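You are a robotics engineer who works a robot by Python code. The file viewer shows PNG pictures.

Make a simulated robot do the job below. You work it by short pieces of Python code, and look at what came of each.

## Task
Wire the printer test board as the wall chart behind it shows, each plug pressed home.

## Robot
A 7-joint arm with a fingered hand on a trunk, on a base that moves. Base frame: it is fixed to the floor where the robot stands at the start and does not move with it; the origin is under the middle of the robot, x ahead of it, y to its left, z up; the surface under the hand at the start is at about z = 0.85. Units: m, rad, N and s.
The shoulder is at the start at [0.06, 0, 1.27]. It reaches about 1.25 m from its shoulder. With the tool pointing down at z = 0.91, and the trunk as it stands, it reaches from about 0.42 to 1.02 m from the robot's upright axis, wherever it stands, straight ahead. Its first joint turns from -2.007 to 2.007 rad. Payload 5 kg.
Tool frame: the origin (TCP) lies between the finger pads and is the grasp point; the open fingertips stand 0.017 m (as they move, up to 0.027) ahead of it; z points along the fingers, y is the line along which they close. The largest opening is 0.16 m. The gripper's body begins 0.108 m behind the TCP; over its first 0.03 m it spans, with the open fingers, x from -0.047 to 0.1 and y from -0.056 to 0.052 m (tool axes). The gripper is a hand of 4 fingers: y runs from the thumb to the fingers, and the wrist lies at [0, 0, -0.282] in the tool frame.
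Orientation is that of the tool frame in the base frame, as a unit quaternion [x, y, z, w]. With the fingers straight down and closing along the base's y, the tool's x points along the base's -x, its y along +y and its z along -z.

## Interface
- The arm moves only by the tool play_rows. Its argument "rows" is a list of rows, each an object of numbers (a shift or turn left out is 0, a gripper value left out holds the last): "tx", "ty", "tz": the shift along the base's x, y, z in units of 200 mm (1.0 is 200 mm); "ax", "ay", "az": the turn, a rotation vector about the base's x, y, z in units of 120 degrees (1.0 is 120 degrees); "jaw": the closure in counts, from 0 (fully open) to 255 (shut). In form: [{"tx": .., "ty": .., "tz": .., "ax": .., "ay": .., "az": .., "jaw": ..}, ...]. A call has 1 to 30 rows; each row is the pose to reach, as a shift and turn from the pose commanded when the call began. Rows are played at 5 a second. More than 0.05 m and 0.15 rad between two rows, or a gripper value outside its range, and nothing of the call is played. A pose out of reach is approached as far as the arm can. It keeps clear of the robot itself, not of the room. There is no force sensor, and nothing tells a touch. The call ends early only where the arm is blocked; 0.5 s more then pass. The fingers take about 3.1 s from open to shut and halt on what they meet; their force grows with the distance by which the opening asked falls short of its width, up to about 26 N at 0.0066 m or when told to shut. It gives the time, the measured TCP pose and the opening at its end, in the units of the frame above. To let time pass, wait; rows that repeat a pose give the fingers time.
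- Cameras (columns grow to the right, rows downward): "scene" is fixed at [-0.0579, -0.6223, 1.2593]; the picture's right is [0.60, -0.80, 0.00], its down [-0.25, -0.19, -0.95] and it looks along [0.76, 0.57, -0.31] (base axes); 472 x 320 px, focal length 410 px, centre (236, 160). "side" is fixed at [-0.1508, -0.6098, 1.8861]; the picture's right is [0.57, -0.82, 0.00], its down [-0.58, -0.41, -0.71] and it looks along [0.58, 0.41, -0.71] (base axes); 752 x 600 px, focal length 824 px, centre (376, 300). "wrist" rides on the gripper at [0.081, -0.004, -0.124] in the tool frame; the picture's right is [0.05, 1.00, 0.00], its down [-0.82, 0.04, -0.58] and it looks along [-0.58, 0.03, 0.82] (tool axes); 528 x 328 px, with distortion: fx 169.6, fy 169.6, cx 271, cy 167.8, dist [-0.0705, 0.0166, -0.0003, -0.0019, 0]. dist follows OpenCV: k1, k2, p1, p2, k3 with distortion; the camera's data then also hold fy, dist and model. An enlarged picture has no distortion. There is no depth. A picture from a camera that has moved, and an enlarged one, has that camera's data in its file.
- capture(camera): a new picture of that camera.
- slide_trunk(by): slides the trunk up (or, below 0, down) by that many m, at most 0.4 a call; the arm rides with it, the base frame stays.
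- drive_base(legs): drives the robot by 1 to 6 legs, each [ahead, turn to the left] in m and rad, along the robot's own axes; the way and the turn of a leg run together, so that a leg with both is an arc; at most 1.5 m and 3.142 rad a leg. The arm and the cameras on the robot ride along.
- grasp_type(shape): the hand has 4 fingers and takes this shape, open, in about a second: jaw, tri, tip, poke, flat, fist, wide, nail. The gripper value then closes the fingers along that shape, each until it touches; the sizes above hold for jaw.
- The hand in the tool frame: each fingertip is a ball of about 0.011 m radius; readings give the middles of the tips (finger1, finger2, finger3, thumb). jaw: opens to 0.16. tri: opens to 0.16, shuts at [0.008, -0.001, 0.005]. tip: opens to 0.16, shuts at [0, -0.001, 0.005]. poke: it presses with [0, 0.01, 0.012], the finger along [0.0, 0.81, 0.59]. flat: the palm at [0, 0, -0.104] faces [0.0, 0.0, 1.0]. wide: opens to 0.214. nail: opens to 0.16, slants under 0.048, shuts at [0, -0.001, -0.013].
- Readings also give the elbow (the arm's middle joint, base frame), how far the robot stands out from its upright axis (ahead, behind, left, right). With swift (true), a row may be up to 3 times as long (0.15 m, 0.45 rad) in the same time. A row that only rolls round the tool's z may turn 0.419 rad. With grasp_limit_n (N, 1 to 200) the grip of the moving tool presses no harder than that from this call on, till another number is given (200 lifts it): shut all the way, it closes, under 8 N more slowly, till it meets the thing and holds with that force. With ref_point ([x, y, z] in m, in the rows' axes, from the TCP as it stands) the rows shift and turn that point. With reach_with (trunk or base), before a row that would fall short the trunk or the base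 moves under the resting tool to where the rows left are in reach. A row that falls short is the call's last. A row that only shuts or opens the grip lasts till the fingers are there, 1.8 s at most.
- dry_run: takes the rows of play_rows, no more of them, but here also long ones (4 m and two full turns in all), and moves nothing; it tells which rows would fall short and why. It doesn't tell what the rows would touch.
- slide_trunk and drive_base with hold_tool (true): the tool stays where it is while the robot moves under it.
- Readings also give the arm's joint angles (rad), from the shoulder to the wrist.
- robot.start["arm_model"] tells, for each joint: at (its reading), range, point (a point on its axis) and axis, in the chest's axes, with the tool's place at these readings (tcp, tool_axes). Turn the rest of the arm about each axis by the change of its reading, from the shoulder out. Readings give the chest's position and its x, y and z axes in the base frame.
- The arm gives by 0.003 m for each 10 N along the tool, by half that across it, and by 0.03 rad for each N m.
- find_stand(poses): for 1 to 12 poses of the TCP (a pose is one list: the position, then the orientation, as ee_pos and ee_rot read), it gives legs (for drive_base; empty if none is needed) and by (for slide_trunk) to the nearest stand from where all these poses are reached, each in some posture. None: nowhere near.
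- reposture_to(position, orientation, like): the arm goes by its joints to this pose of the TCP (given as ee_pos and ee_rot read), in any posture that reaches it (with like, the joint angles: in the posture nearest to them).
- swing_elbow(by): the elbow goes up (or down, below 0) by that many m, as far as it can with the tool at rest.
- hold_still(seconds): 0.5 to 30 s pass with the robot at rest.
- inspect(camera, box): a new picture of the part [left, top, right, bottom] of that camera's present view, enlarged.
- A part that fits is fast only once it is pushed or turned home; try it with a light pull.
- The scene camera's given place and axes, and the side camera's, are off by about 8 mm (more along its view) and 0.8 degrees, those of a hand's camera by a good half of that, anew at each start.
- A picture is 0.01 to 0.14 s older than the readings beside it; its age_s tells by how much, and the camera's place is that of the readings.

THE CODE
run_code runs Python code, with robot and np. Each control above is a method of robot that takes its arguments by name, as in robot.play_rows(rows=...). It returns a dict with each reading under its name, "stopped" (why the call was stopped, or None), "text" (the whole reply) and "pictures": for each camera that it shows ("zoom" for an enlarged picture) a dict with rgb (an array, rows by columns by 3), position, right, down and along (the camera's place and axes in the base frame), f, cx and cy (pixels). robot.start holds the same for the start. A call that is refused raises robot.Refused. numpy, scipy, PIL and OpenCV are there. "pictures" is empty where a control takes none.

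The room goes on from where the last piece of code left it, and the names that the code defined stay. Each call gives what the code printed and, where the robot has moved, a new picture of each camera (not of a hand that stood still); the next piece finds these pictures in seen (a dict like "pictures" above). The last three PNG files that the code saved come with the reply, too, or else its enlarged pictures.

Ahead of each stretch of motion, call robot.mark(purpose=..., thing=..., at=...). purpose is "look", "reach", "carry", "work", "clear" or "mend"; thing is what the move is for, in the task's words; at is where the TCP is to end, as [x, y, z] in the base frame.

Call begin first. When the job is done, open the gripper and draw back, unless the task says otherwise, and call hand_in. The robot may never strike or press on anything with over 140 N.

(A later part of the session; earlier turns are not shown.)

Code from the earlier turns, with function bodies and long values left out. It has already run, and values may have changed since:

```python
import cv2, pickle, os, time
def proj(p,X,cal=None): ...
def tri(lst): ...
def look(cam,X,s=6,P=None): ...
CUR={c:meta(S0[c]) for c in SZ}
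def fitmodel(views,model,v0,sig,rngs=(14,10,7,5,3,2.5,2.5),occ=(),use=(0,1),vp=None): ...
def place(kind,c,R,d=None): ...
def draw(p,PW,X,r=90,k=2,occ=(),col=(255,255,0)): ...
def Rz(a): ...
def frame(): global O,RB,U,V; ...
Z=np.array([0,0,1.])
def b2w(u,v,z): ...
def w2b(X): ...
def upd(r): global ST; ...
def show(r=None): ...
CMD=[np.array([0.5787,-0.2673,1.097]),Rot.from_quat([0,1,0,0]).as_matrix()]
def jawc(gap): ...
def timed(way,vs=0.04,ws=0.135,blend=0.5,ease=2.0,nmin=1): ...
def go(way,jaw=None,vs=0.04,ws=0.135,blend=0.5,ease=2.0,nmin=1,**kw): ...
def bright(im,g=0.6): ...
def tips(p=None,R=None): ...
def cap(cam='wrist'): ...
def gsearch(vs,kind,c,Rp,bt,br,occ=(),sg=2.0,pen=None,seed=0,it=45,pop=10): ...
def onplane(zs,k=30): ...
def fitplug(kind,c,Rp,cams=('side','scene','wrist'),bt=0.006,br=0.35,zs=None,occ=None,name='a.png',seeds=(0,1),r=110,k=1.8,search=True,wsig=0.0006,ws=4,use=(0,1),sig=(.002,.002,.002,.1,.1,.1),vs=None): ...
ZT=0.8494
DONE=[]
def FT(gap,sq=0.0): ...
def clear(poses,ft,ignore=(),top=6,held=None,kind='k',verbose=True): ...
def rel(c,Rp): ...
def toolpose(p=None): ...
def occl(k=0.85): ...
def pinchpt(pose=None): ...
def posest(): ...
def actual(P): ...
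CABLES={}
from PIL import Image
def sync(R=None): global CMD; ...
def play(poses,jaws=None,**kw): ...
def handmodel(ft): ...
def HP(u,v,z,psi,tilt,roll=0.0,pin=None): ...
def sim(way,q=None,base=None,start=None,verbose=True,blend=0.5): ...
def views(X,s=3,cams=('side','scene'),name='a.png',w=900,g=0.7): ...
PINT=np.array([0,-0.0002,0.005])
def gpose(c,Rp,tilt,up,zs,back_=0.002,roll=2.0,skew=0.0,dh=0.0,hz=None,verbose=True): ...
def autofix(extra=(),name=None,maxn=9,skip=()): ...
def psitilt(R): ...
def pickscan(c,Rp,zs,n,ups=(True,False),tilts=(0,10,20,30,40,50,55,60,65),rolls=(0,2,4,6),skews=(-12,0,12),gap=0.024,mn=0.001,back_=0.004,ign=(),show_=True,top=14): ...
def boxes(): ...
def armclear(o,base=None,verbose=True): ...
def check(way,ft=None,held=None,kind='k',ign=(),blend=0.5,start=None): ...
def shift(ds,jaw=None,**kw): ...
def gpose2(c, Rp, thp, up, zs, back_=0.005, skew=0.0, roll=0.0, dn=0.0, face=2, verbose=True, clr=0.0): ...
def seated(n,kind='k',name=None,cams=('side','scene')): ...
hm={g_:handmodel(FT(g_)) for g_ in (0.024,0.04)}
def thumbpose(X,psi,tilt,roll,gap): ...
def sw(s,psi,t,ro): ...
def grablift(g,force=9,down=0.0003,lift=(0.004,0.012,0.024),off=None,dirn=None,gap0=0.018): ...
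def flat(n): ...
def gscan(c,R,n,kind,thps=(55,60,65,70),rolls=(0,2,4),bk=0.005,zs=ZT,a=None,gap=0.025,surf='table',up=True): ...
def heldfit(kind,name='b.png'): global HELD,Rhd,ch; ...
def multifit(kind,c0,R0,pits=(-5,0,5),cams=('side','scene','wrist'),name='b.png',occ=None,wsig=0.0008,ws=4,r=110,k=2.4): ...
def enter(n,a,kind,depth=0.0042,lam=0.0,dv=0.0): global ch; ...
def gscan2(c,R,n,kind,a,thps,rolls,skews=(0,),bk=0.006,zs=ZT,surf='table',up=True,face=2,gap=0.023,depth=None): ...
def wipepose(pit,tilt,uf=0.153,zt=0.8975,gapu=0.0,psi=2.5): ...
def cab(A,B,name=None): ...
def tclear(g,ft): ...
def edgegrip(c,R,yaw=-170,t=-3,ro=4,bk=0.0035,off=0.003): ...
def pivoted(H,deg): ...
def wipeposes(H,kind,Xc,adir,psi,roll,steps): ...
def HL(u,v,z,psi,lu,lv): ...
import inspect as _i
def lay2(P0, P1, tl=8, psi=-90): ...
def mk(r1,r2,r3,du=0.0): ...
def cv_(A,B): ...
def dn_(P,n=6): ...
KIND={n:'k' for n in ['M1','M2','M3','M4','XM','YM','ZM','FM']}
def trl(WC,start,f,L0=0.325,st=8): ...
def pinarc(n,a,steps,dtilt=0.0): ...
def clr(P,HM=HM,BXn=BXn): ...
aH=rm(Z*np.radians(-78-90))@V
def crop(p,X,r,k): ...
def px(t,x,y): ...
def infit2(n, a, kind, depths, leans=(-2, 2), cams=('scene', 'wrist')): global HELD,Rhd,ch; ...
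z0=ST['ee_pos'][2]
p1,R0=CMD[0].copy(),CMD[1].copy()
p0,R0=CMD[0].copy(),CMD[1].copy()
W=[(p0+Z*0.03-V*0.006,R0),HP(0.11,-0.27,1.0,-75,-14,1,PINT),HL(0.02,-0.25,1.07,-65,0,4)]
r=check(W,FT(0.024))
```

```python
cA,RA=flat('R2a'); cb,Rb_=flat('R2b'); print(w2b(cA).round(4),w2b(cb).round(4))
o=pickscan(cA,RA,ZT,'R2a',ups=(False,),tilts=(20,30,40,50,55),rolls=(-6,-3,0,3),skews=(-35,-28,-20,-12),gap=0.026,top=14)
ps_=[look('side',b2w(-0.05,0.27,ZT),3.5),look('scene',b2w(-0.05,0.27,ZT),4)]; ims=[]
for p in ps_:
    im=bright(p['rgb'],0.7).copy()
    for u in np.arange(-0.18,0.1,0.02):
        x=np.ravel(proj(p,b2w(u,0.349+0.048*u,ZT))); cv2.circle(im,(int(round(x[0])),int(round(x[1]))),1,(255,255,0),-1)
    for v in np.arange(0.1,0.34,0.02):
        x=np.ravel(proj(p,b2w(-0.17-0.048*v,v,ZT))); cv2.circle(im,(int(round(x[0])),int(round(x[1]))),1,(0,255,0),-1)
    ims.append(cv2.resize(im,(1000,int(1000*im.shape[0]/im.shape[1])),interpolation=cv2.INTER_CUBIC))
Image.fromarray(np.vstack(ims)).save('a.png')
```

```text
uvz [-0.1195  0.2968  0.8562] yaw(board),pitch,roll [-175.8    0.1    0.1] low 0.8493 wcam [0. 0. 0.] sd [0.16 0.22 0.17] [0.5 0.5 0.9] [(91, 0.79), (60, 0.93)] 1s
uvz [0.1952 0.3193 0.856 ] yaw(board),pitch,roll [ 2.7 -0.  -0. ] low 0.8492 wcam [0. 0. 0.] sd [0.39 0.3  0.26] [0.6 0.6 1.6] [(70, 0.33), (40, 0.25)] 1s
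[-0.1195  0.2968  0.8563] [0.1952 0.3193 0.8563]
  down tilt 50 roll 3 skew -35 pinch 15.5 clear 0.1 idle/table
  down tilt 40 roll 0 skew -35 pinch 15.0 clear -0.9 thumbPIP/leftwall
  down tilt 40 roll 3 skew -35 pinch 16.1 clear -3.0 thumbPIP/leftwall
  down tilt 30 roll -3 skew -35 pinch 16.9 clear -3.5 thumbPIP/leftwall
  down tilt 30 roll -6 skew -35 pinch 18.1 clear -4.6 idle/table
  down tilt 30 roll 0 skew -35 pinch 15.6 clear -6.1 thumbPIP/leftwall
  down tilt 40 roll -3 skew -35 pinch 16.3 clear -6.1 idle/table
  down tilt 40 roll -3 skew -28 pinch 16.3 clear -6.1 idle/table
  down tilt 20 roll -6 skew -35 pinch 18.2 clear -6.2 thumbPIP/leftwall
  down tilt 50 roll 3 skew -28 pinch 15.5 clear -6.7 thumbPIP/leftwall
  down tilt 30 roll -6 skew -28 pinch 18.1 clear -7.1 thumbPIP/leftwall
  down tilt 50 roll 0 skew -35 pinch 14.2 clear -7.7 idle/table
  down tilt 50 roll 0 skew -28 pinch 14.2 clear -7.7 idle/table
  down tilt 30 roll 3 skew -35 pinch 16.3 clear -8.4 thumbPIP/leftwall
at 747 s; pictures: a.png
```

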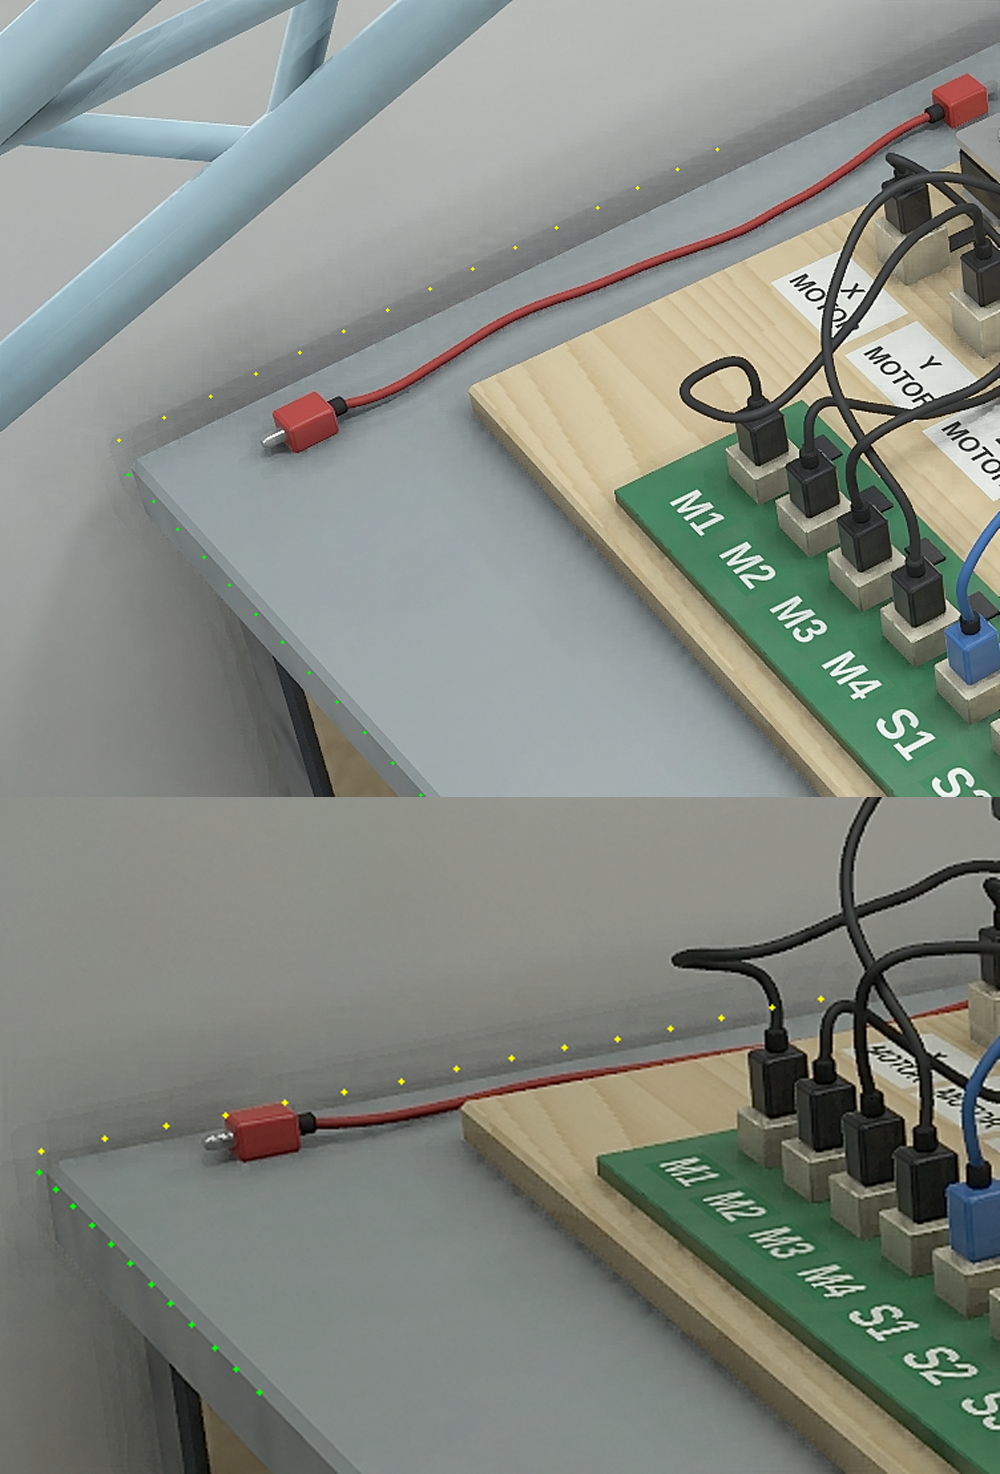

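```python
print([(b[0],w2b(b[1]).round(3),b[3].round(3)) for b in boxes() if b[0] in('table','leftwall','board','pcb')])
CABLES['R1']=dn_([b2w(*x) for x in [(0,-0.108,0.912),(0.002,-0.11,0.94),(0.015,-0.12,0.968),(0.035,-0.14,0.995),(0.06,-0.163,1.008),(0.085,-0.188,0.998),(0.105,-0.21,0.97),(0.115,-0.222,0.94),(0.117,-0.224,0.912)]])
BXw=[b for b in boxes() if not b[0].startswith('lying')]
hm[0.04]=handmodel(FT(0.04))
def hc(P,gap,skip=()):
    names,C,Rr=hm[gap]; X=C@P[1].T+P[0]; W=[]; act=np.array([m in('finger','thumb','fingernail','thumbnail') for m in names])
    for bn,cb_,Rb,h in BXw:
        q=np.abs((X-cb_)@Rb)-h; dd=np.linalg.norm(np.maximum(q,0),axis=-1)+np.minimum(q.max(-1),0)-Rr
        if bn=='table': dd=np.where(act,9,dd)
        j=dd.argmin(); W.append((dd[j],names[j]+'/'+bn))
    W.sort(); return ['%s %.0f'%(w[1],w[0]*1e3) for w in W[:3]]
Xt=b2w(-0.118,0.3185,ZT+0.013)
for psi in (-70,-55,-40):
    for t in (-20,-30,-40):
        p,R,lw=thumbpose(Xt,psi,t,2,0.04); print(psi,t,lw,'thumb z %.1f'%(((p+R@FT(0.04)[3])[2]-ZT)*1e3),hc((p,R),0.04))
hm[0.026]=handmodel(FT(0.026))
for v_,yw in ((0.265,200),(0.25,210)):
    c_=b2w(-0.116,v_,ZT+0.0069); R_=RB@Rz(np.radians(yw))
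    for sk in (-15,-5):
        for t in (0,10,20,30):
            g=gpose(c_,R_,t,False,ZT,0.004,1.5,sk,verbose=False); print(v_,yw,sk,t,np.round(psitilt(g[1])),hc(g,0.026))
```

```text
[('table', array([ 0.131, -0.059,  0.425]), array([0.297, 0.401, 0.425])), ('leftwall', array([-0.399,  0.559,  1.5  ]), array([1.15 , 0.228, 1.5  ])), ('board', array([ 0.083, -0.   ,  0.834]), array([0.145, 0.27 , 0.031])), ('pcb', array([-0.008,  0.   ,  0.837]), array([0.042, 0.18 , 0.034]))]
-70 -20 thumbnail thumb z 16.1 ['thumbnail/leftwall 12', 'thumbDIP/table 20', 'thumbDIP/board 50']
-70 -30 thumbnail thumb z 16.3 ['thumbnail/leftwall 10', 'thumbDIP/table 18', 'thumbPIP/board 46']
-70 -40 thumbnail thumb z 16.1 ['thumbnail/leftwall 9', 'thumbDIP/table 15', 'thumbPIP/board 38']
-55 -20 thumbnail thumb z 16.1 ['thumbPIP/leftwall 7', 'fingerDIP/table 20', 'thumbmid/board 56']
-55 -30 thumbnail thumb z 16.3 ['thumbnail/leftwall 10', 'fingerDIP/table 18', 'camera/stubM1 46']
-55 -40 thumbnail thumb z 16.1 ['thumbnail/leftwall 9', 'thumbDIP/table 15', 'camera/pcb 28']
-40 -20 thumbnail thumb z 16.1 ['thumbPIP/leftwall -3', 'fingerDIP/table 20', 'thumbDIP/board 58']
-40 -30 thumbnail thumb z 16.3 ['thumbPIP/leftwall 3', 'idle/table 15', 'camera/stubM1 44']
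-40 -40 thumbnail thumb z 16.1 ['thumbDIP/leftwall 9', 'idle/table 10', 'camera/plugM1 28']
0.265 200 -15 0 [5. 0. 2.] ['thumbPIP/leftwall -0', 'idle/board 12', 'idle/pcb 15']
0.265 200 -15 10 [  5. -10.   2.] ['thumbPIP/leftwall -1', 'idle/board 7', 'idle/pcb 10']
0.265 200 -15 20 [  5. -20.   2.] ['wrist/leftwall -1', 'idle/board 1', 'idle/pcb 7']
0.265 200 -15 30 [  5. -30.   2.] ['idle/board -4', 'wrist/leftwall -3', 'idle/pcb 3']
0.265 200 -5 0 [15.  0.  2.] ['thumbPIP/leftwall -1', 'idle/pcb 4', 'idle/board 10']
0.265 200 -5 10 [ 15. -10.   2.] ['wrist/leftwall -8', 'idle/pcb -1', 'idle/board 5']
0.265 200 -5 20 [ 15. -20.   2.] ['wrist/leftwall -18', 'idle/pcb -6', 'idle/board -0']
0.265 200 -5 30 [ 15. -30.   2.] ['wrist/leftwall -27', 'idle/pcb -12', 'idle/board -6']
0.25 210 -15 0 [15. -0.  2.] ['idle/pcb 4', 'idle/board 10', 'thumbPIP/leftwall 14']
0.25 210 -15 10 [ 15. -10.   2.] ['idle/pcb -1', 'idle/board 5', 'wrist/leftwall 6']
0.25 210 -15 20 [ 15. -20.   2.] ['idle/pcb -6', 'wrist/leftwall -4', 'idle/board -0']
0.25 210 -15 30 [ 15. -30.   2.] ['wrist/leftwall -13', 'idle/pcb -12', 'idle/board -6']
0.25 210 -5 0 [25.  0.  2.] ['idle/pcb 4', 'idle/board 10', 'idle/sockM1 12']
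0.25 210 -5 10 [ 25. -10.   2.] ['wrist/leftwall -2', 'idle/pcb -1', 'idle/board 5']
0.25 210 -5 20 [ 25. -20.   2.] ['wrist/leftwall -20', 'idle/pcb -6', 'idle/board -0']
0.25 210 -5 30 [ 25. -30.   2.] ['wrist/leftwall -37', 'idle/pcb -12', 'idle/board -6']
at 747 s; pictures: none, as the robot has not moved
```

```python
def swp(u,v,psi,t,ro=2,dz=-0.0005):
    p,R,lw=thumbpose(b2w(u,v,ZT+0.013),psi,t,ro,0.04); return p+Z*dz,R
SW=[swp(-0.1175,0.3185,-55,-28),swp(-0.1165,0.303,-50,-26),swp(-0.115,0.288,-36,-21),swp(-0.1135,0.275,-18,-16),swp(-0.112,0.264,-2,-12)]
for P in SW: print(hc(P,0.04))
preS=(SW[0][0]+Z*0.025,SW[0][1])
W=[HL(-0.08,-0.05,1.08,-62,0,6),HL(-0.13,0.18,1.04,-57,6,-8),(SW[0][0]+Z*0.075-V*0.01,SW[0][1]),preS]
print(check(W,FT(0.04))); o=sim(W,verbose=False); print(o[::4,:7].round(2))
o2=sim(SW,o[-1,:7]); armclear(o2); print(o2[::3,:7].round(2))
```

```text
['thumbDIP/leftwall 10', 'fingerDIP/table 18', 'camera/stubM1 50']
['fingerDIP/table 18', 'thumbPIP/leftwall 23', 'camera/stubM1 40']
['idle/table 16', 'thumbPIP/leftwall 25', 'thumbmid/board 38']
['idle/table 19', 'thumbPIP/leftwall 27', 'thumb/board 37']
['idle/board 18', 'fingerDIP/table 20', 'idle/pcb 25']
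  clearance mm: thumbDIP/leftwall 9.9@108, thumbnail/leftwall 10.2@108, thumbPIP/leftwall 12.5@108, thumb/leftwall 12.8@108, thumbmid/leftwall 15.4@108, thumbprox/leftwall 18.0@108 of 109
  cables: []
  sim end [ 0.27  1.37  0.94  1.83  2.07 -0.51  0.83] err 0.0000 margin j4 0.30 maxstep 0.05 elbow Vt -0.23..0.02
  arm clearance mm: wristj/leftwall 91@32, elbow/shelf 112@31, wristj/stubM1 170@32 of 33
  dry 17 rows: every row is in reach
(0.0099, 0.0909, True)
[[ 1.01  0.76  0.9   2.16  2.09 -0.76  0.49]
 [ 0.89  0.73  0.91  2.23  2.08 -0.75  0.65]
 [ 0.75  0.72  0.93  2.26  2.09 -0.76  0.79]
 [ 0.62  0.75  0.95  2.25  2.1  -0.75  0.9 ]
 [ 0.51  0.82  0.97  2.21  2.11 -0.73  0.96]
 [ 0.42  0.9   0.98  2.14  2.11 -0.69  0.99]
 [ 0.35  1.04  0.98  2.05  2.1  -0.63  0.98]
 [ 0.32  1.23  0.98  1.94  2.1  -0.56  0.88]
 [ 0.27  1.37  0.94  1.83  2.07 -0.51  0.83]]
  sim end [ 0.2   1.39  0.95  1.74  1.94 -0.94  0.06] err 0.0000 margin j4 0.75 maxstep 0.06 elbow Vt 0.02..0.06
  arm clearance mm: wristj/leftwall 47@14, elbow/shelf 116@0, wristj/stubM1 148@1 of 15
[[ 0.26  1.4   0.92  1.81  2.05 -0.5   0.82]
 [ 0.27  1.41  0.94  1.79  2.05 -0.64  0.64]
 [ 0.25  1.41  0.95  1.76  2.04 -0.76  0.47]
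 [ 0.23  1.41  0.96  1.74  2.01 -0.85  0.31]
 [ 0.21  1.4   0.95  1.73  1.97 -0.91  0.16]]
at 747 s; pictures: scene, wrist, side
```

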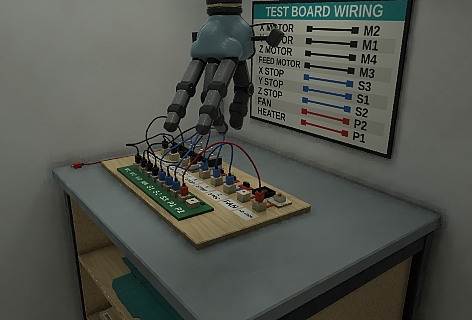

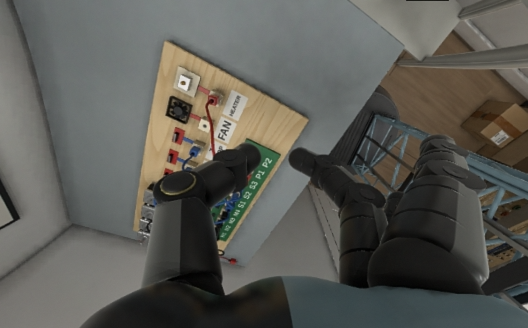

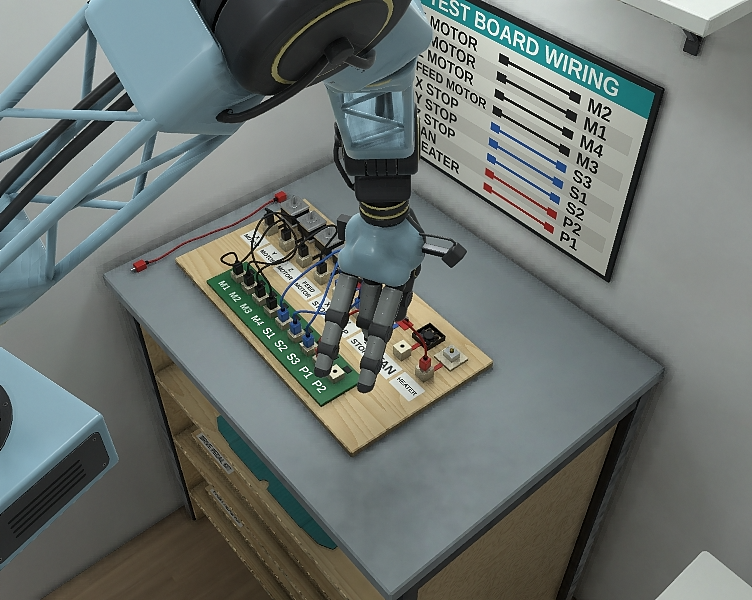

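```python
pa,pb=ps_; ka=pa['rgb'].shape[1]/1000; kb=pb['rgb'].shape[1]/1000
pairs=[((758,400),(776,1030)),((755,372),(772,995)),((735,360),(745,971)),((708,366),(712,968)),((686,388),(678,961)),((702,411),(700,955)),((740,418),(765,947)),((790,395),(830,922)),((840,330),(890,894)),((880,265),(935,873))]
K2=[]
for A_,B_ in pairs:
    X,e=tri([(pa,np.array(A_)*ka),(pb,(np.array(B_)-[0,797])*kb)]); K2.append(X); print(w2b(X).round(3),round(e[0]*1e3,1))
print([w2b(x).round(3).tolist() for x in CABLES['K2'][::max(1,len(CABLES['K2'])//12)]])
names,C,Rr=hm[0.04]; kc=[i for i,n in enumerate(names) if n.startswith('camera')]
for P in SW: print([(w2b(P[0]+P[1]@C[i]).round(3).tolist(),round(float(Rr[i]),3)) for i in kc])
```

```text
[-0.     0.143  0.912] 0.2
[0.001 0.146 0.923] 0.8
[-0.006  0.148  0.931] 1.3
[-0.016  0.148  0.934] 1.0
[-0.032  0.134  0.943] 0.6
[-0.036  0.111  0.95 ] 1.4
[-0.026  0.095  0.955] 4.7
[-0.008  0.087  0.961] 4.9
[0.022 0.107 0.961] 2.4
[0.052 0.134 0.957] 0.7
[[-0.0, 0.144, 0.912], [-0.012, 0.147, 0.924], [-0.032, 0.145, 0.922], [-0.035, 0.129, 0.93], [-0.017, 0.121, 0.935], [0.002, 0.123, 0.937], [0.022, 0.127, 0.94], [0.041, 0.133, 0.944], [0.06, 0.14, 0.946], [0.079, 0.148, 0.948], [0.097, 0.158, 0.948], [0.109, 0.164, 0.934]]
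[([-0.055, 0.186, 0.95], 0.02), ([-0.066, 0.202, 0.963], 0.012)]
[([-0.045, 0.179, 0.955], 0.02), ([-0.057, 0.194, 0.967], 0.012)]
[([-0.022, 0.19, 0.967], 0.02), ([-0.038, 0.202, 0.977], 0.012)]
[([-0.003, 0.214, 0.978], 0.02), ([-0.024, 0.221, 0.986], 0.012)]
[([0.003, 0.236, 0.986], 0.02), ([-0.019, 0.237, 0.993], 0.012)]
at 747 s; pictures: none, as the robot has not moved
```

```python
robot.mark(purpose='reach',thing='red lead for FAN',at=preS[0].tolist())
go(W,jawc(0.04),vs=0.04,ws=0.12); show()
autofix(maxn=4); cA,RA=fitplug('r',cA,RA,cams=('side','scene','wrist'),search=False,occ=occl(),name='a.png',sig=(.002,.002,.0003,.01,.01,.1)); rel(cA,RA); print((posest()@RB*1e3).round(1),[w2b(t).round(4) for t in tips()])
```

```text
t 751.8 stop None pos [0.5051, 0.384, 0.8976] rot [0.781, -0.575, -0.204, -0.131] gap 0.0386
 tips [[0.0298, 0.1247, -0.0147], [0.0001, 0.0313, 0.0069], [-0.0293, 0.1228, -0.0151], [0.0002, -0.0321, 0.0043]]
 q [0.271, 1.363, 0.932, 1.845, 2.063, -0.499, 0.84] elbow [0.4807, -0.0993, 1.4272]
  no socket for wrist fix
uvz [-0.1194  0.297   0.8561] yaw(board),pitch,roll [-177.5   -0.1    0.1] low 0.8492 wcam [ 0.4  0.7 -0.4] sd [0.17 0.22 0.18] [0.5 0.5 0.7] [(61, 0.7), (57, 0.84), (104, 0.73)] 2s
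  finger, thumb in plug frame [54.  12.6 33.8] [ -0.2 -20.4  34.4]
[-1.7 -1.2  1.7] [array([-0.2282,  0.1989,  0.8979]), array([-0.1727,  0.2822,  0.8901]), array([-0.2558,  0.243 ,  0.926 ]), array([-0.1201,  0.3175,  0.8904])]
at 752 s; pictures: scene, wrist, side, a.png
```

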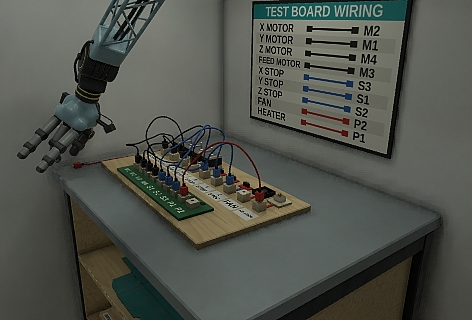

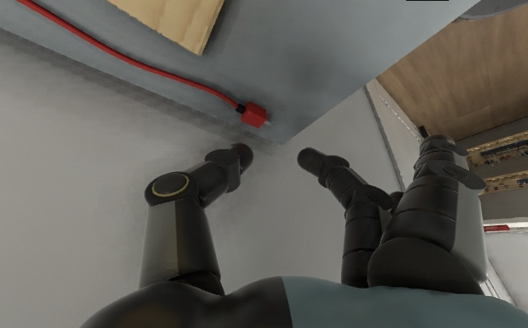

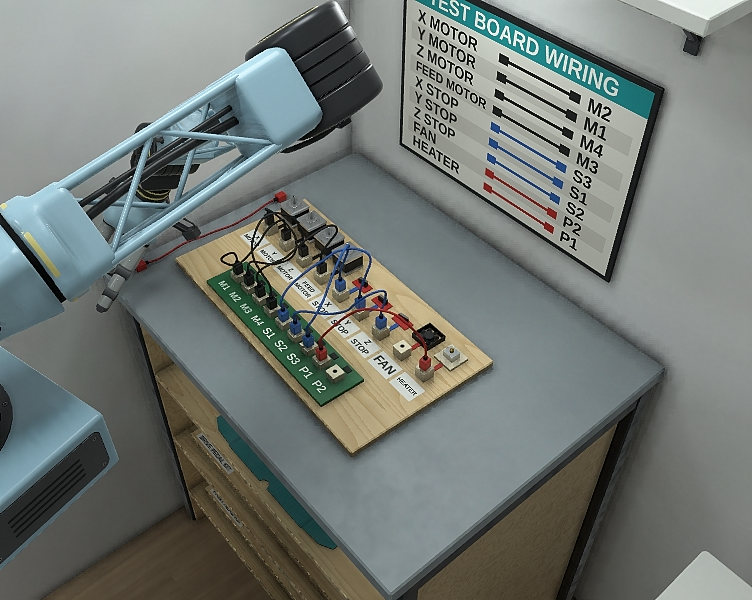

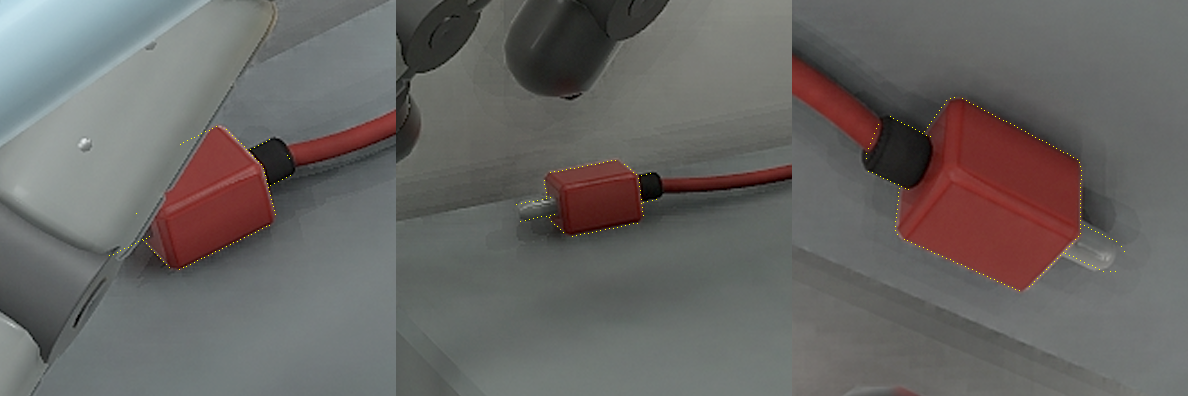

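```python
cor=RB@np.array([0.0024,0.0012,-0.0007])
S2=[(p+cor,R) for p,R in SW]
ps=timed([tuple(CMD),(S2[0][0]+Z*0.008,S2[0][1]),S2[0]],0.01,0.1,0.3,1.2)+timed(S2,0.007,0.11,0.5,1.5)
print(len(ps)); robot.mark(purpose='work',thing='nudge the red lead out from the wall',at=S2[-1][0].tolist())
play(ps); show(); print([w2b(t).round(4) for t in tips()]); views(b2w(-0.1,0.26,ZT+0.01),4,cams=('side','scene','wrist'),w=760)
```

```text
17
t 755.7 stop None pos [0.5175, 0.3123, 0.8714] rot [0.981, -0.167, -0.104, -0.005] gap 0.0385
 tips [[0.0298, 0.1247, -0.0147], [0.0001, 0.0313, 0.0069], [-0.0293, 0.1228, -0.0151], [0.0005, -0.0333, 0.0038]]
 q [0.204, 1.388, 0.951, 1.742, 1.934, -0.932, 0.054] elbow [0.482, -0.0675, 1.417]
[array([-0.0825,  0.1069,  0.8817]), array([-0.113 ,  0.201 ,  0.8645]), array([-0.1402,  0.111 ,  0.8942]), array([-0.1098,  0.2656,  0.866 ])]
at 756 s; pictures: scene, wrist, side, a.png
```

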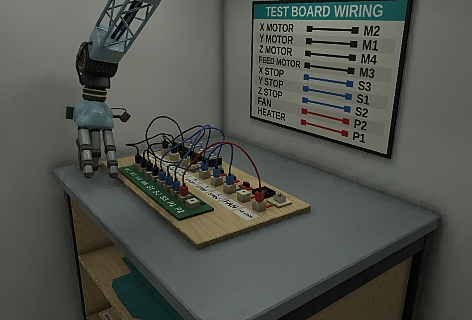

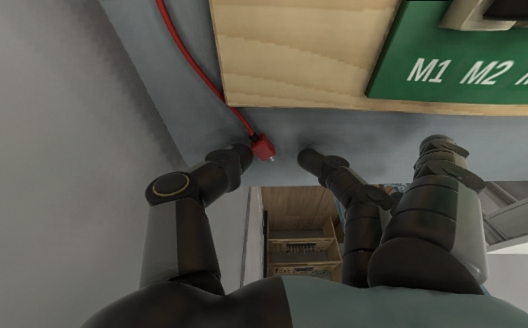

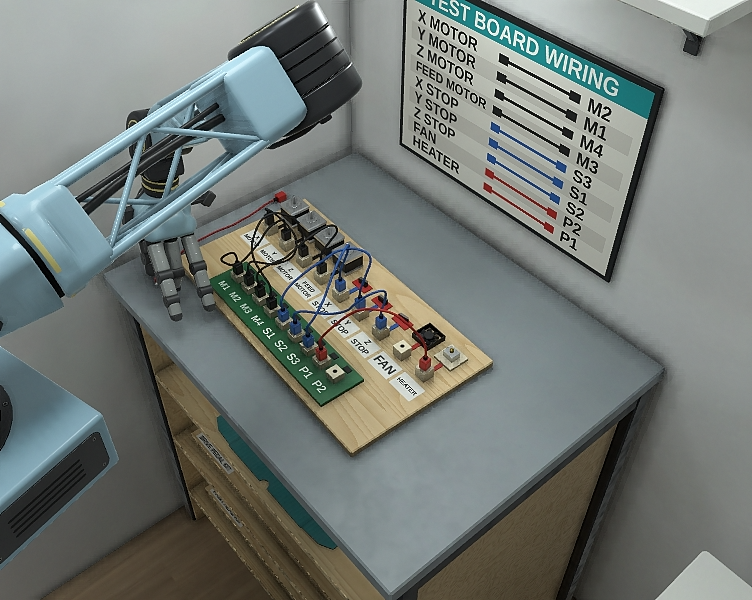

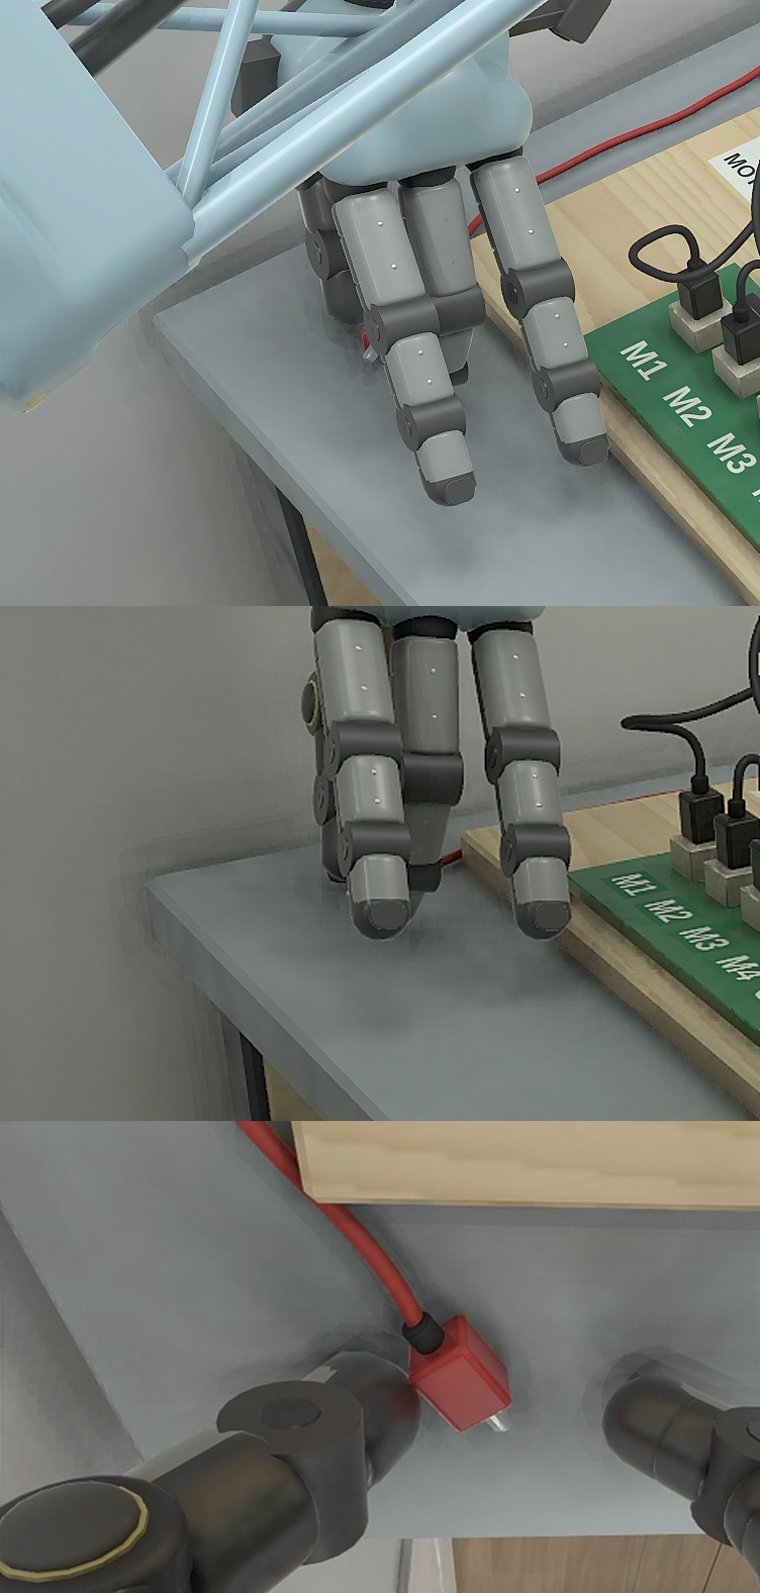

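```python
X=b2w(-0.114,0.245,ZT+0.007); vs=[look('wrist',X,5)]; occ=occl()
c,R,s=gsearch(vs,'r',X,RB@Rz(np.radians(213)),(0.006,0.006,0.001),(0.3,0.3,0.3),occ,pen=onplane(ZT),it=35); print(s)
c,R=fitplug('r',c,R,vs=vs,search=False,occ=occ,name='a.png',r=120,k=3,use=(0,1,2),sig=(.002,.002,.0003,.1,.05,.1)); rel(c,R); cA,RA=c,R
yw=np.degrees(np.arctan2(R[:,0]@V,R[:,0]@U)); cF=np.r_[c[:2],ZT+0.0069]; RF=RB@Rz(np.radians(yw))
for sk in (-25,-18,-10,0):
    for t in (0,8,15):
        g=gpose(cF,RF,t,False,ZT,0.003,1.5,sk,verbose=False); print(sk,t,np.round(psitilt(g[1])),hc(g,0.026))
```

```text
0.41296363858336543
uvz [-0.1067  0.2441  0.8555] yaw(board),pitch,roll [-147.1    4.2   -5.3] low 0.8474 wcam [0.  0.1 0. ] sd [0.66 0.59 0.28] [0.9 1.4 0.6] [(147, 0.76)] 1s
  finger, thumb in plug frame [27.9 31.6 14.1] [ -9.8 -20.6   8. ]
-25 0 [ 8. -0.  2.] ['idle/pcb 6', 'idle/board 10', 'fingerDIP/table 19']
-25 8 [ 8. -8.  2.] ['idle/pcb 1', 'idle/board 6', 'fingerDIP/table 18']
-25 15 [  8. -15.   2.] ['idle/pcb -3', 'idle/board 2', 'wrist/leftwall 17']
-18 0 [15. -0.  2.] ['idle/pcb 4', 'idle/board 10', 'fingerDIP/table 19']
-18 8 [15. -8.  2.] ['idle/pcb -0', 'idle/board 6', 'wrist/leftwall 15']
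-18 15 [ 15. -15.   2.] ['idle/pcb -4', 'idle/board 2', 'wrist/leftwall 8']
-10 0 [23. -0.  2.] ['idle/pcb 4', 'idle/sockM1 7', 'idle/board 10']
-10 8 [23. -8.  2.] ['idle/pcb -0', 'idle/sockM1 5', 'idle/board 6']
-10 15 [ 23. -15.   2.] ['idle/pcb -4', 'wrist/leftwall -2', 'idle/board 2']
0 0 [33. -0.  2.] ['idle/sockM1 -6', 'idle/plugM1 -1', 'idle/pcb 4']
0 8 [33. -8.  2.] ['idle/sockM1 -5', 'idle/plugM1 -0', 'idle/pcb -0']
0 15 [ 33. -15.   2.] ['wrist/leftwall -13', 'idle/sockM1 -5', 'idle/pcb -4']
at 756 s; pictures: a.png
```

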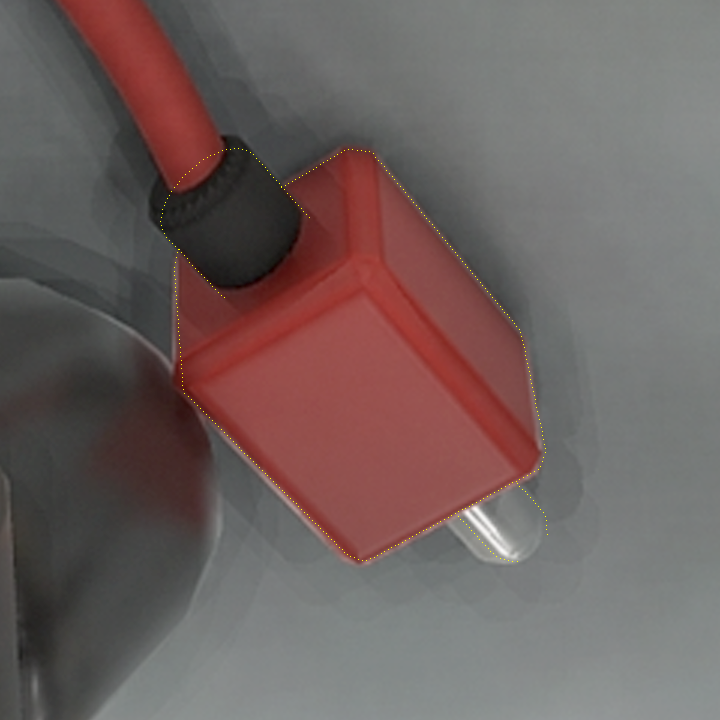

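```python
def flatfit(c,yaw,name='a.png'):
    vs=[look('wrist',c,5)]; occ=occl()
    def m(w): return place('r',np.r_[c[:2]+w[:2],ZT+0.0069],RB@Rz(np.radians(yaw)+w[2]))
    w,sd,inl=fitmodel(vs,m,np.zeros(3),[.003,.003,.2],(9,6,4,3,2.5),occ=occ,use=(0,1,2)); c2=np.r_[c[:2]+w[:2],ZT+0.0069]; y2=yaw+np.degrees(w[2])
    Image.fromarray(bright(draw(vs[0],m(w),c2,120,3,occ),0.7)).save(name); print(w2b(c2).round(4),round(y2,1),inl); return c2,RB@Rz(np.radians(y2)),y2
cF,RF,yw=flatfit(cF,yw); rel(cF,RF)
g=gpose(cF,RF,3,False,ZT,0.0015,2.0,-16); print(np.round(psitilt(g[1])),hc(g,0.026)); off=(toolpose()[0]-CMD[0]); print((off@RB*1e3).round(1),(posest()@RB*1e3).round(1))
P1_=(g[0]-off+Z*0.003,g[1]); ps=timed([tuple(CMD),P1_],0.005,0.09,0.5,1.2); print(len(ps)); clear([actual(p) for p in ps],FT(0.03),ignore=[('finger','table'),('thumb','table'),('','lying')])
robot.mark(purpose='reach',thing='red lead for FAN',at=g[0].tolist())
play(ps,list(np.linspace(jawc(0.037),jawc(0.027),len(ps)))); show(); cF,RF,yw=flatfit(cF,yw); rel(cF,RF)
```

```text
[-0.1057  0.2441  0.8563] -144.3 [(157, 0.56)]
  finger, thumb in plug frame [31.1 30.8  8.2] [ -9.2 -19.9   9.7]
  pinch 14.3 mm over surface, 7.4 over plug axis; lowest {'finger': np.float64(0.0), 'thumb': np.float64(0.0), 'idle': np.float64(24.7)} thetap 3
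[20. -3.  2.] ['idle/pcb 3', 'idle/board 9', 'idle/sockM1 12']
[-0.7 -0.7  1.7] [-0.6 -0.7  2.1]
6
  clearance mm: idle/pcb 2.4@3, idle/board 7.1@2, idle/sockM1 11.8@5, idle/plugM1 15.5@5, idleDIP/pcb 19.0@2, fingerDIP/board 19.0@5 of 6
t 757.6 stop None pos [0.5292, 0.3203, 0.8724] rot [0.999, 0.021, -0.026, 0.015] gap 0.0279
 tips [[0.0298, 0.1206, -0.012], [-0.0003, 0.0246, 0.0059], [-0.0297, 0.1206, -0.0126], [0.0001, -0.0268, 0.0035]]
 q [0.129, 1.344, 0.915, 1.784, 1.756, -0.927, -0.119] elbow [0.4845, -0.0302, 1.4369]
[-0.1054  0.2451  0.8563] -146.0 [(149, 0.77)]
  finger, thumb in plug frame [ 4.3 25.3  9.6] [ -8.7 -24.4  10.5]
at 758 s; pictures: scene, wrist, side, a.png
```

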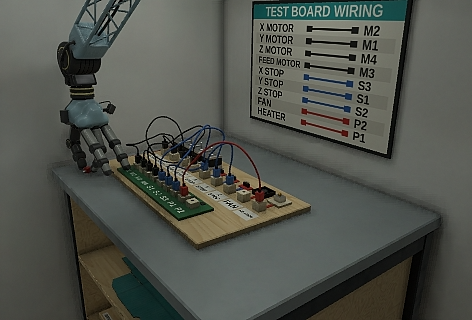

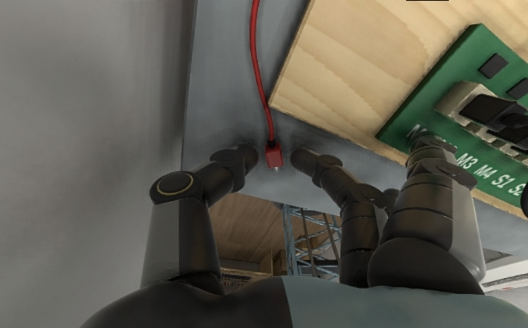

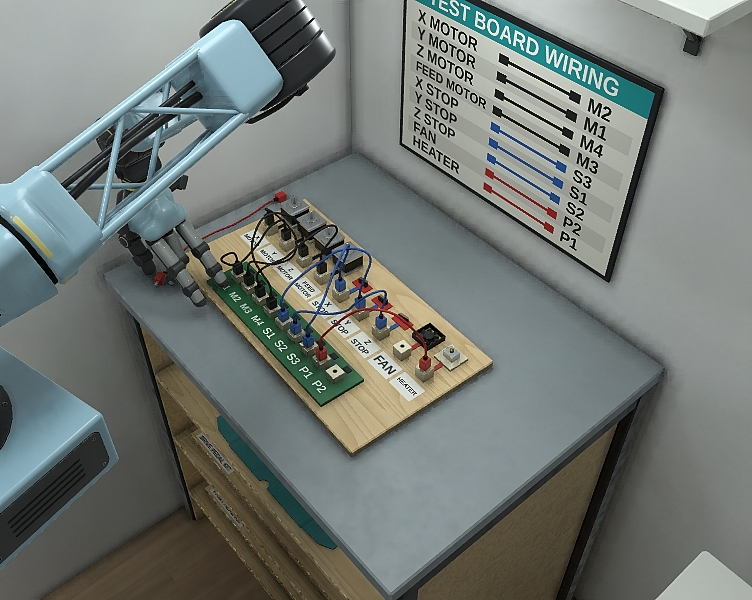

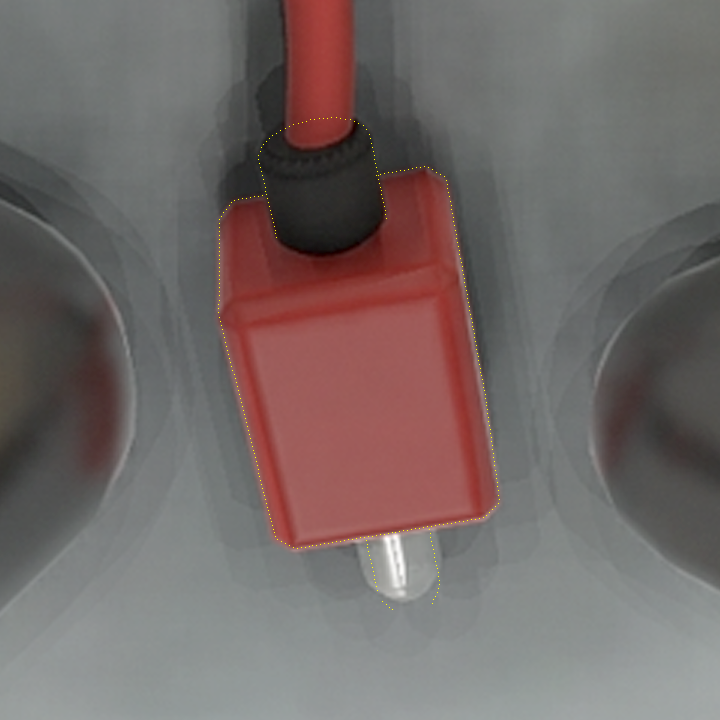

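```python
import time
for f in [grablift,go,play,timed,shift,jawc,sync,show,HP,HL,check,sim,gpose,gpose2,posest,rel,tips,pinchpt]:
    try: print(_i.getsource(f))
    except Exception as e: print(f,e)
```

```text
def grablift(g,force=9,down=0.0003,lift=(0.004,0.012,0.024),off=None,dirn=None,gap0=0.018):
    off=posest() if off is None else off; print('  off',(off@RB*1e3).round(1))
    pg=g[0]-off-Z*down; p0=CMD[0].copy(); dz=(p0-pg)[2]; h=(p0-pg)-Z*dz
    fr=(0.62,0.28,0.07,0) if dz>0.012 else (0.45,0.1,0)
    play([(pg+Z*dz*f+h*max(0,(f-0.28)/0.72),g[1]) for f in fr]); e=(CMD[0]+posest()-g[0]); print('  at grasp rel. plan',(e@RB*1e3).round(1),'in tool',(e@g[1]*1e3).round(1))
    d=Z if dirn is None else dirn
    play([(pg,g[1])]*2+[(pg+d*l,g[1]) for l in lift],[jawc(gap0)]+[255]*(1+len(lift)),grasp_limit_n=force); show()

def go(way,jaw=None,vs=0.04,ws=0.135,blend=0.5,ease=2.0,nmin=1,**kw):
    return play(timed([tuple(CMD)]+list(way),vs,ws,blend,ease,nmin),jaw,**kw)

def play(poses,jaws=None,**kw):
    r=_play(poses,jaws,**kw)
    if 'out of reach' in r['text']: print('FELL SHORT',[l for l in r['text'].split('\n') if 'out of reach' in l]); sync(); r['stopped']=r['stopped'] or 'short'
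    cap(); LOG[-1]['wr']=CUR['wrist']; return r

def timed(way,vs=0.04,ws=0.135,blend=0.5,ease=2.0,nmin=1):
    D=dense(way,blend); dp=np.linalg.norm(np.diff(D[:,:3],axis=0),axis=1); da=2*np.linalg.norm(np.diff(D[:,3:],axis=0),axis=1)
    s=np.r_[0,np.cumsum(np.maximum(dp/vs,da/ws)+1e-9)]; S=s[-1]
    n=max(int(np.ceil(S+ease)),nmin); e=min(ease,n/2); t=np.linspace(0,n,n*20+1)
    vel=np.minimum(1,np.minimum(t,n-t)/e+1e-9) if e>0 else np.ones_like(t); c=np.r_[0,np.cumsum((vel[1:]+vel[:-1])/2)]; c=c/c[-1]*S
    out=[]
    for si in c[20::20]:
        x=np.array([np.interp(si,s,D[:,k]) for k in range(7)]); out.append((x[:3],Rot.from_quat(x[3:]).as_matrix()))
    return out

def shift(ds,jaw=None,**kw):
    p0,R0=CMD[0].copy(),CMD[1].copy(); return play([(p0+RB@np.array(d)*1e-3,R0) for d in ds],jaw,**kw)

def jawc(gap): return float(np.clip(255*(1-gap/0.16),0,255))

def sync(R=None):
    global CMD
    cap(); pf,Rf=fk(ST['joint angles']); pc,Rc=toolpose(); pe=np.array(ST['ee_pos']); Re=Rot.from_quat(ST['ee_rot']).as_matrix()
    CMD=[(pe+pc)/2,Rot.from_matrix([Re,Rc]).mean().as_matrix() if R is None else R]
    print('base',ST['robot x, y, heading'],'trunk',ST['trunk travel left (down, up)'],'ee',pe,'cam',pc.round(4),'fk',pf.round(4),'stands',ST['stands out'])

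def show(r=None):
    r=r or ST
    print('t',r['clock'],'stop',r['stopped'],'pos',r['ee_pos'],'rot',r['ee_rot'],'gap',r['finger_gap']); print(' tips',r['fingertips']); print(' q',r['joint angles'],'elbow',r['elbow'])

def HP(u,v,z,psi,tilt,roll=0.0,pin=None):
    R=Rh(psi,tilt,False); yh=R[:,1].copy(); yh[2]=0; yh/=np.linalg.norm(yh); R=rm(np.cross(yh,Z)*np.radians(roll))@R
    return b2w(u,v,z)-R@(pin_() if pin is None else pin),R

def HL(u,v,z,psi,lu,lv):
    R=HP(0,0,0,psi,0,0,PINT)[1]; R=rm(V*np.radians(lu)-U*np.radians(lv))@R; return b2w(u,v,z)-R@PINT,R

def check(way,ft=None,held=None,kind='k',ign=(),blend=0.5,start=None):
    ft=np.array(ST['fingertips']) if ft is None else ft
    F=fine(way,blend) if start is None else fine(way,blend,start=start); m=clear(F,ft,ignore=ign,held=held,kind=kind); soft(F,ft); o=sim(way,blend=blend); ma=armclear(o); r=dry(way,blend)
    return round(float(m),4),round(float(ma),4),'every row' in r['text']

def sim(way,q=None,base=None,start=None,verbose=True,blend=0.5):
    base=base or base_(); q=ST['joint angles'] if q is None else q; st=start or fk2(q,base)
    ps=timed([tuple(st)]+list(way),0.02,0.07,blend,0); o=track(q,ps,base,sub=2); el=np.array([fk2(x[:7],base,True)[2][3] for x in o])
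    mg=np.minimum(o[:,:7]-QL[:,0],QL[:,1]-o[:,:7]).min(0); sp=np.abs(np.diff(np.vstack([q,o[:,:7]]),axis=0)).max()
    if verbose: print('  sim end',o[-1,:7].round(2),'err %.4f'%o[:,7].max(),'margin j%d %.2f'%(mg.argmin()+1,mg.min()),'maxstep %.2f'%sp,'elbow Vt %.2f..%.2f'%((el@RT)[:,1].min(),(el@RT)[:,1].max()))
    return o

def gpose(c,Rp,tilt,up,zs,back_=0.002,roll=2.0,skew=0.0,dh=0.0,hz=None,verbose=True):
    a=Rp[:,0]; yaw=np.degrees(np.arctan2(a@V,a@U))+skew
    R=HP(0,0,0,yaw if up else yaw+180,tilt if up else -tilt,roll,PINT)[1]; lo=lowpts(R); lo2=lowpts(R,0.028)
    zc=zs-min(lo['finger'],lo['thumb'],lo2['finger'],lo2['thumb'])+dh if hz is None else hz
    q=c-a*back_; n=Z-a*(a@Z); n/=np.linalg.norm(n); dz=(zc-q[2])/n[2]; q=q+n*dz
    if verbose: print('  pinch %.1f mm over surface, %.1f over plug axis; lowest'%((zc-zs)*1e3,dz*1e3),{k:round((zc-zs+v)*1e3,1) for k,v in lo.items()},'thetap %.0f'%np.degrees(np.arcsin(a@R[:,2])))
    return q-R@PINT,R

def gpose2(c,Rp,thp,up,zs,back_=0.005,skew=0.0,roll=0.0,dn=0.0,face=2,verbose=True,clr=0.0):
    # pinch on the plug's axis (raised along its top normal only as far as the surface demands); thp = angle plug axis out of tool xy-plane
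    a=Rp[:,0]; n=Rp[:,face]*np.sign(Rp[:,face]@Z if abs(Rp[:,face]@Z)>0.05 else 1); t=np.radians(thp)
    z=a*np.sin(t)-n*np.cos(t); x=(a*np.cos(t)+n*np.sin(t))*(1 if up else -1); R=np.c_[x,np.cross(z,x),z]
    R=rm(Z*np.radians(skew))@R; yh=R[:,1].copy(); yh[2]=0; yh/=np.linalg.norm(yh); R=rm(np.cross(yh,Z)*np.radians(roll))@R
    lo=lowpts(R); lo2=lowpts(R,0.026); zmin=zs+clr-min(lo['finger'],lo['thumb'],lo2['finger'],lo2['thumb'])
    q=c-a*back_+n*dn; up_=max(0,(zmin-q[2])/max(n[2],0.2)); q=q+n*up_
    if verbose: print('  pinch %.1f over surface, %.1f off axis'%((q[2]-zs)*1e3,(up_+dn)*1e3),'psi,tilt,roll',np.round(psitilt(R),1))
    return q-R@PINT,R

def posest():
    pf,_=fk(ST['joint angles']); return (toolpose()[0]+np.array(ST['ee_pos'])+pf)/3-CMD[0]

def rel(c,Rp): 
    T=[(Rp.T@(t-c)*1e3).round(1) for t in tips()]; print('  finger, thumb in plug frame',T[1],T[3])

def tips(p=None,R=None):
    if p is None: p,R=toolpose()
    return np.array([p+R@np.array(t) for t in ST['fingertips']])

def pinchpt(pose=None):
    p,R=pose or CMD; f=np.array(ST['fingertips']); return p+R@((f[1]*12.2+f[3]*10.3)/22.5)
at 758 s; pictures: none, as the robot has not moved
```

```python
cap()
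from PIL import Image
for k in ['scene','side','wrist']:
    Image.fromarray(CUR[k]['rgb'] if k in CUR else robot.capture(camera=k)['pictures'][k]['rgb']).save(f'/tmp/now_{k}.png')
show(); rel(cF,RF); print(w2b(pinchpt()) , psitilt(CMD[1]))
```

```text
Traceback (most recent call last):
  File "code446", line 4, in <module>
    Image.fromarray(CUR[k]['rgb'] if k in CUR else robot.capture(camera=k)['pictures'][k]['rgb']).save(f'/tmp/now_{k}.png')
                    ~~~~~~^^^^^^^
KeyError: 'rgb'
at 758 s; pictures: none, as the robot has not moved
```

```python
show(); rel(cF,RF); print(w2b(pinchpt()) , psitilt(CMD[1]))
```

```text
t 757.6 stop None pos [0.5292, 0.3203, 0.8724] rot [0.999, 0.021, -0.026, 0.015] gap 0.0279
 tips [[0.0298, 0.1206, -0.012], [-0.0003, 0.0246, 0.0059], [-0.0297, 0.1206, -0.0126], [0.0001, -0.0268, 0.0035]]
 q [0.129, 1.344, 0.915, 1.784, 1.756, -0.927, -0.119] elbow [0.4845, -0.0302, 1.4369]
  finger, thumb in plug frame [ 4.3 25.3  9.6] [ -8.7 -24.4  10.5]
[-0.1034  0.2445  0.8652] (np.float64(19.71264167947868), np.float64(-2.9981708106714207), np.float64(2.0000000000000004))
at 758 s; pictures: none, as the robot has not moved
```

```python
for k in ['scene','side','wrist']:
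    p=cap(k); im=p['rgb']; Image.fromarray(cv2.resize(bright(im,0.8),None,fx=1.7 if k!='side' else 1.4,fy=1.7 if k!='side' else 1.4,interpolation=cv2.INTER_CUBIC)).save(f'now_{k}.png')
```

```text
at 758 s; pictures: now_scene.png, now_side.png, now_wrist.png
```

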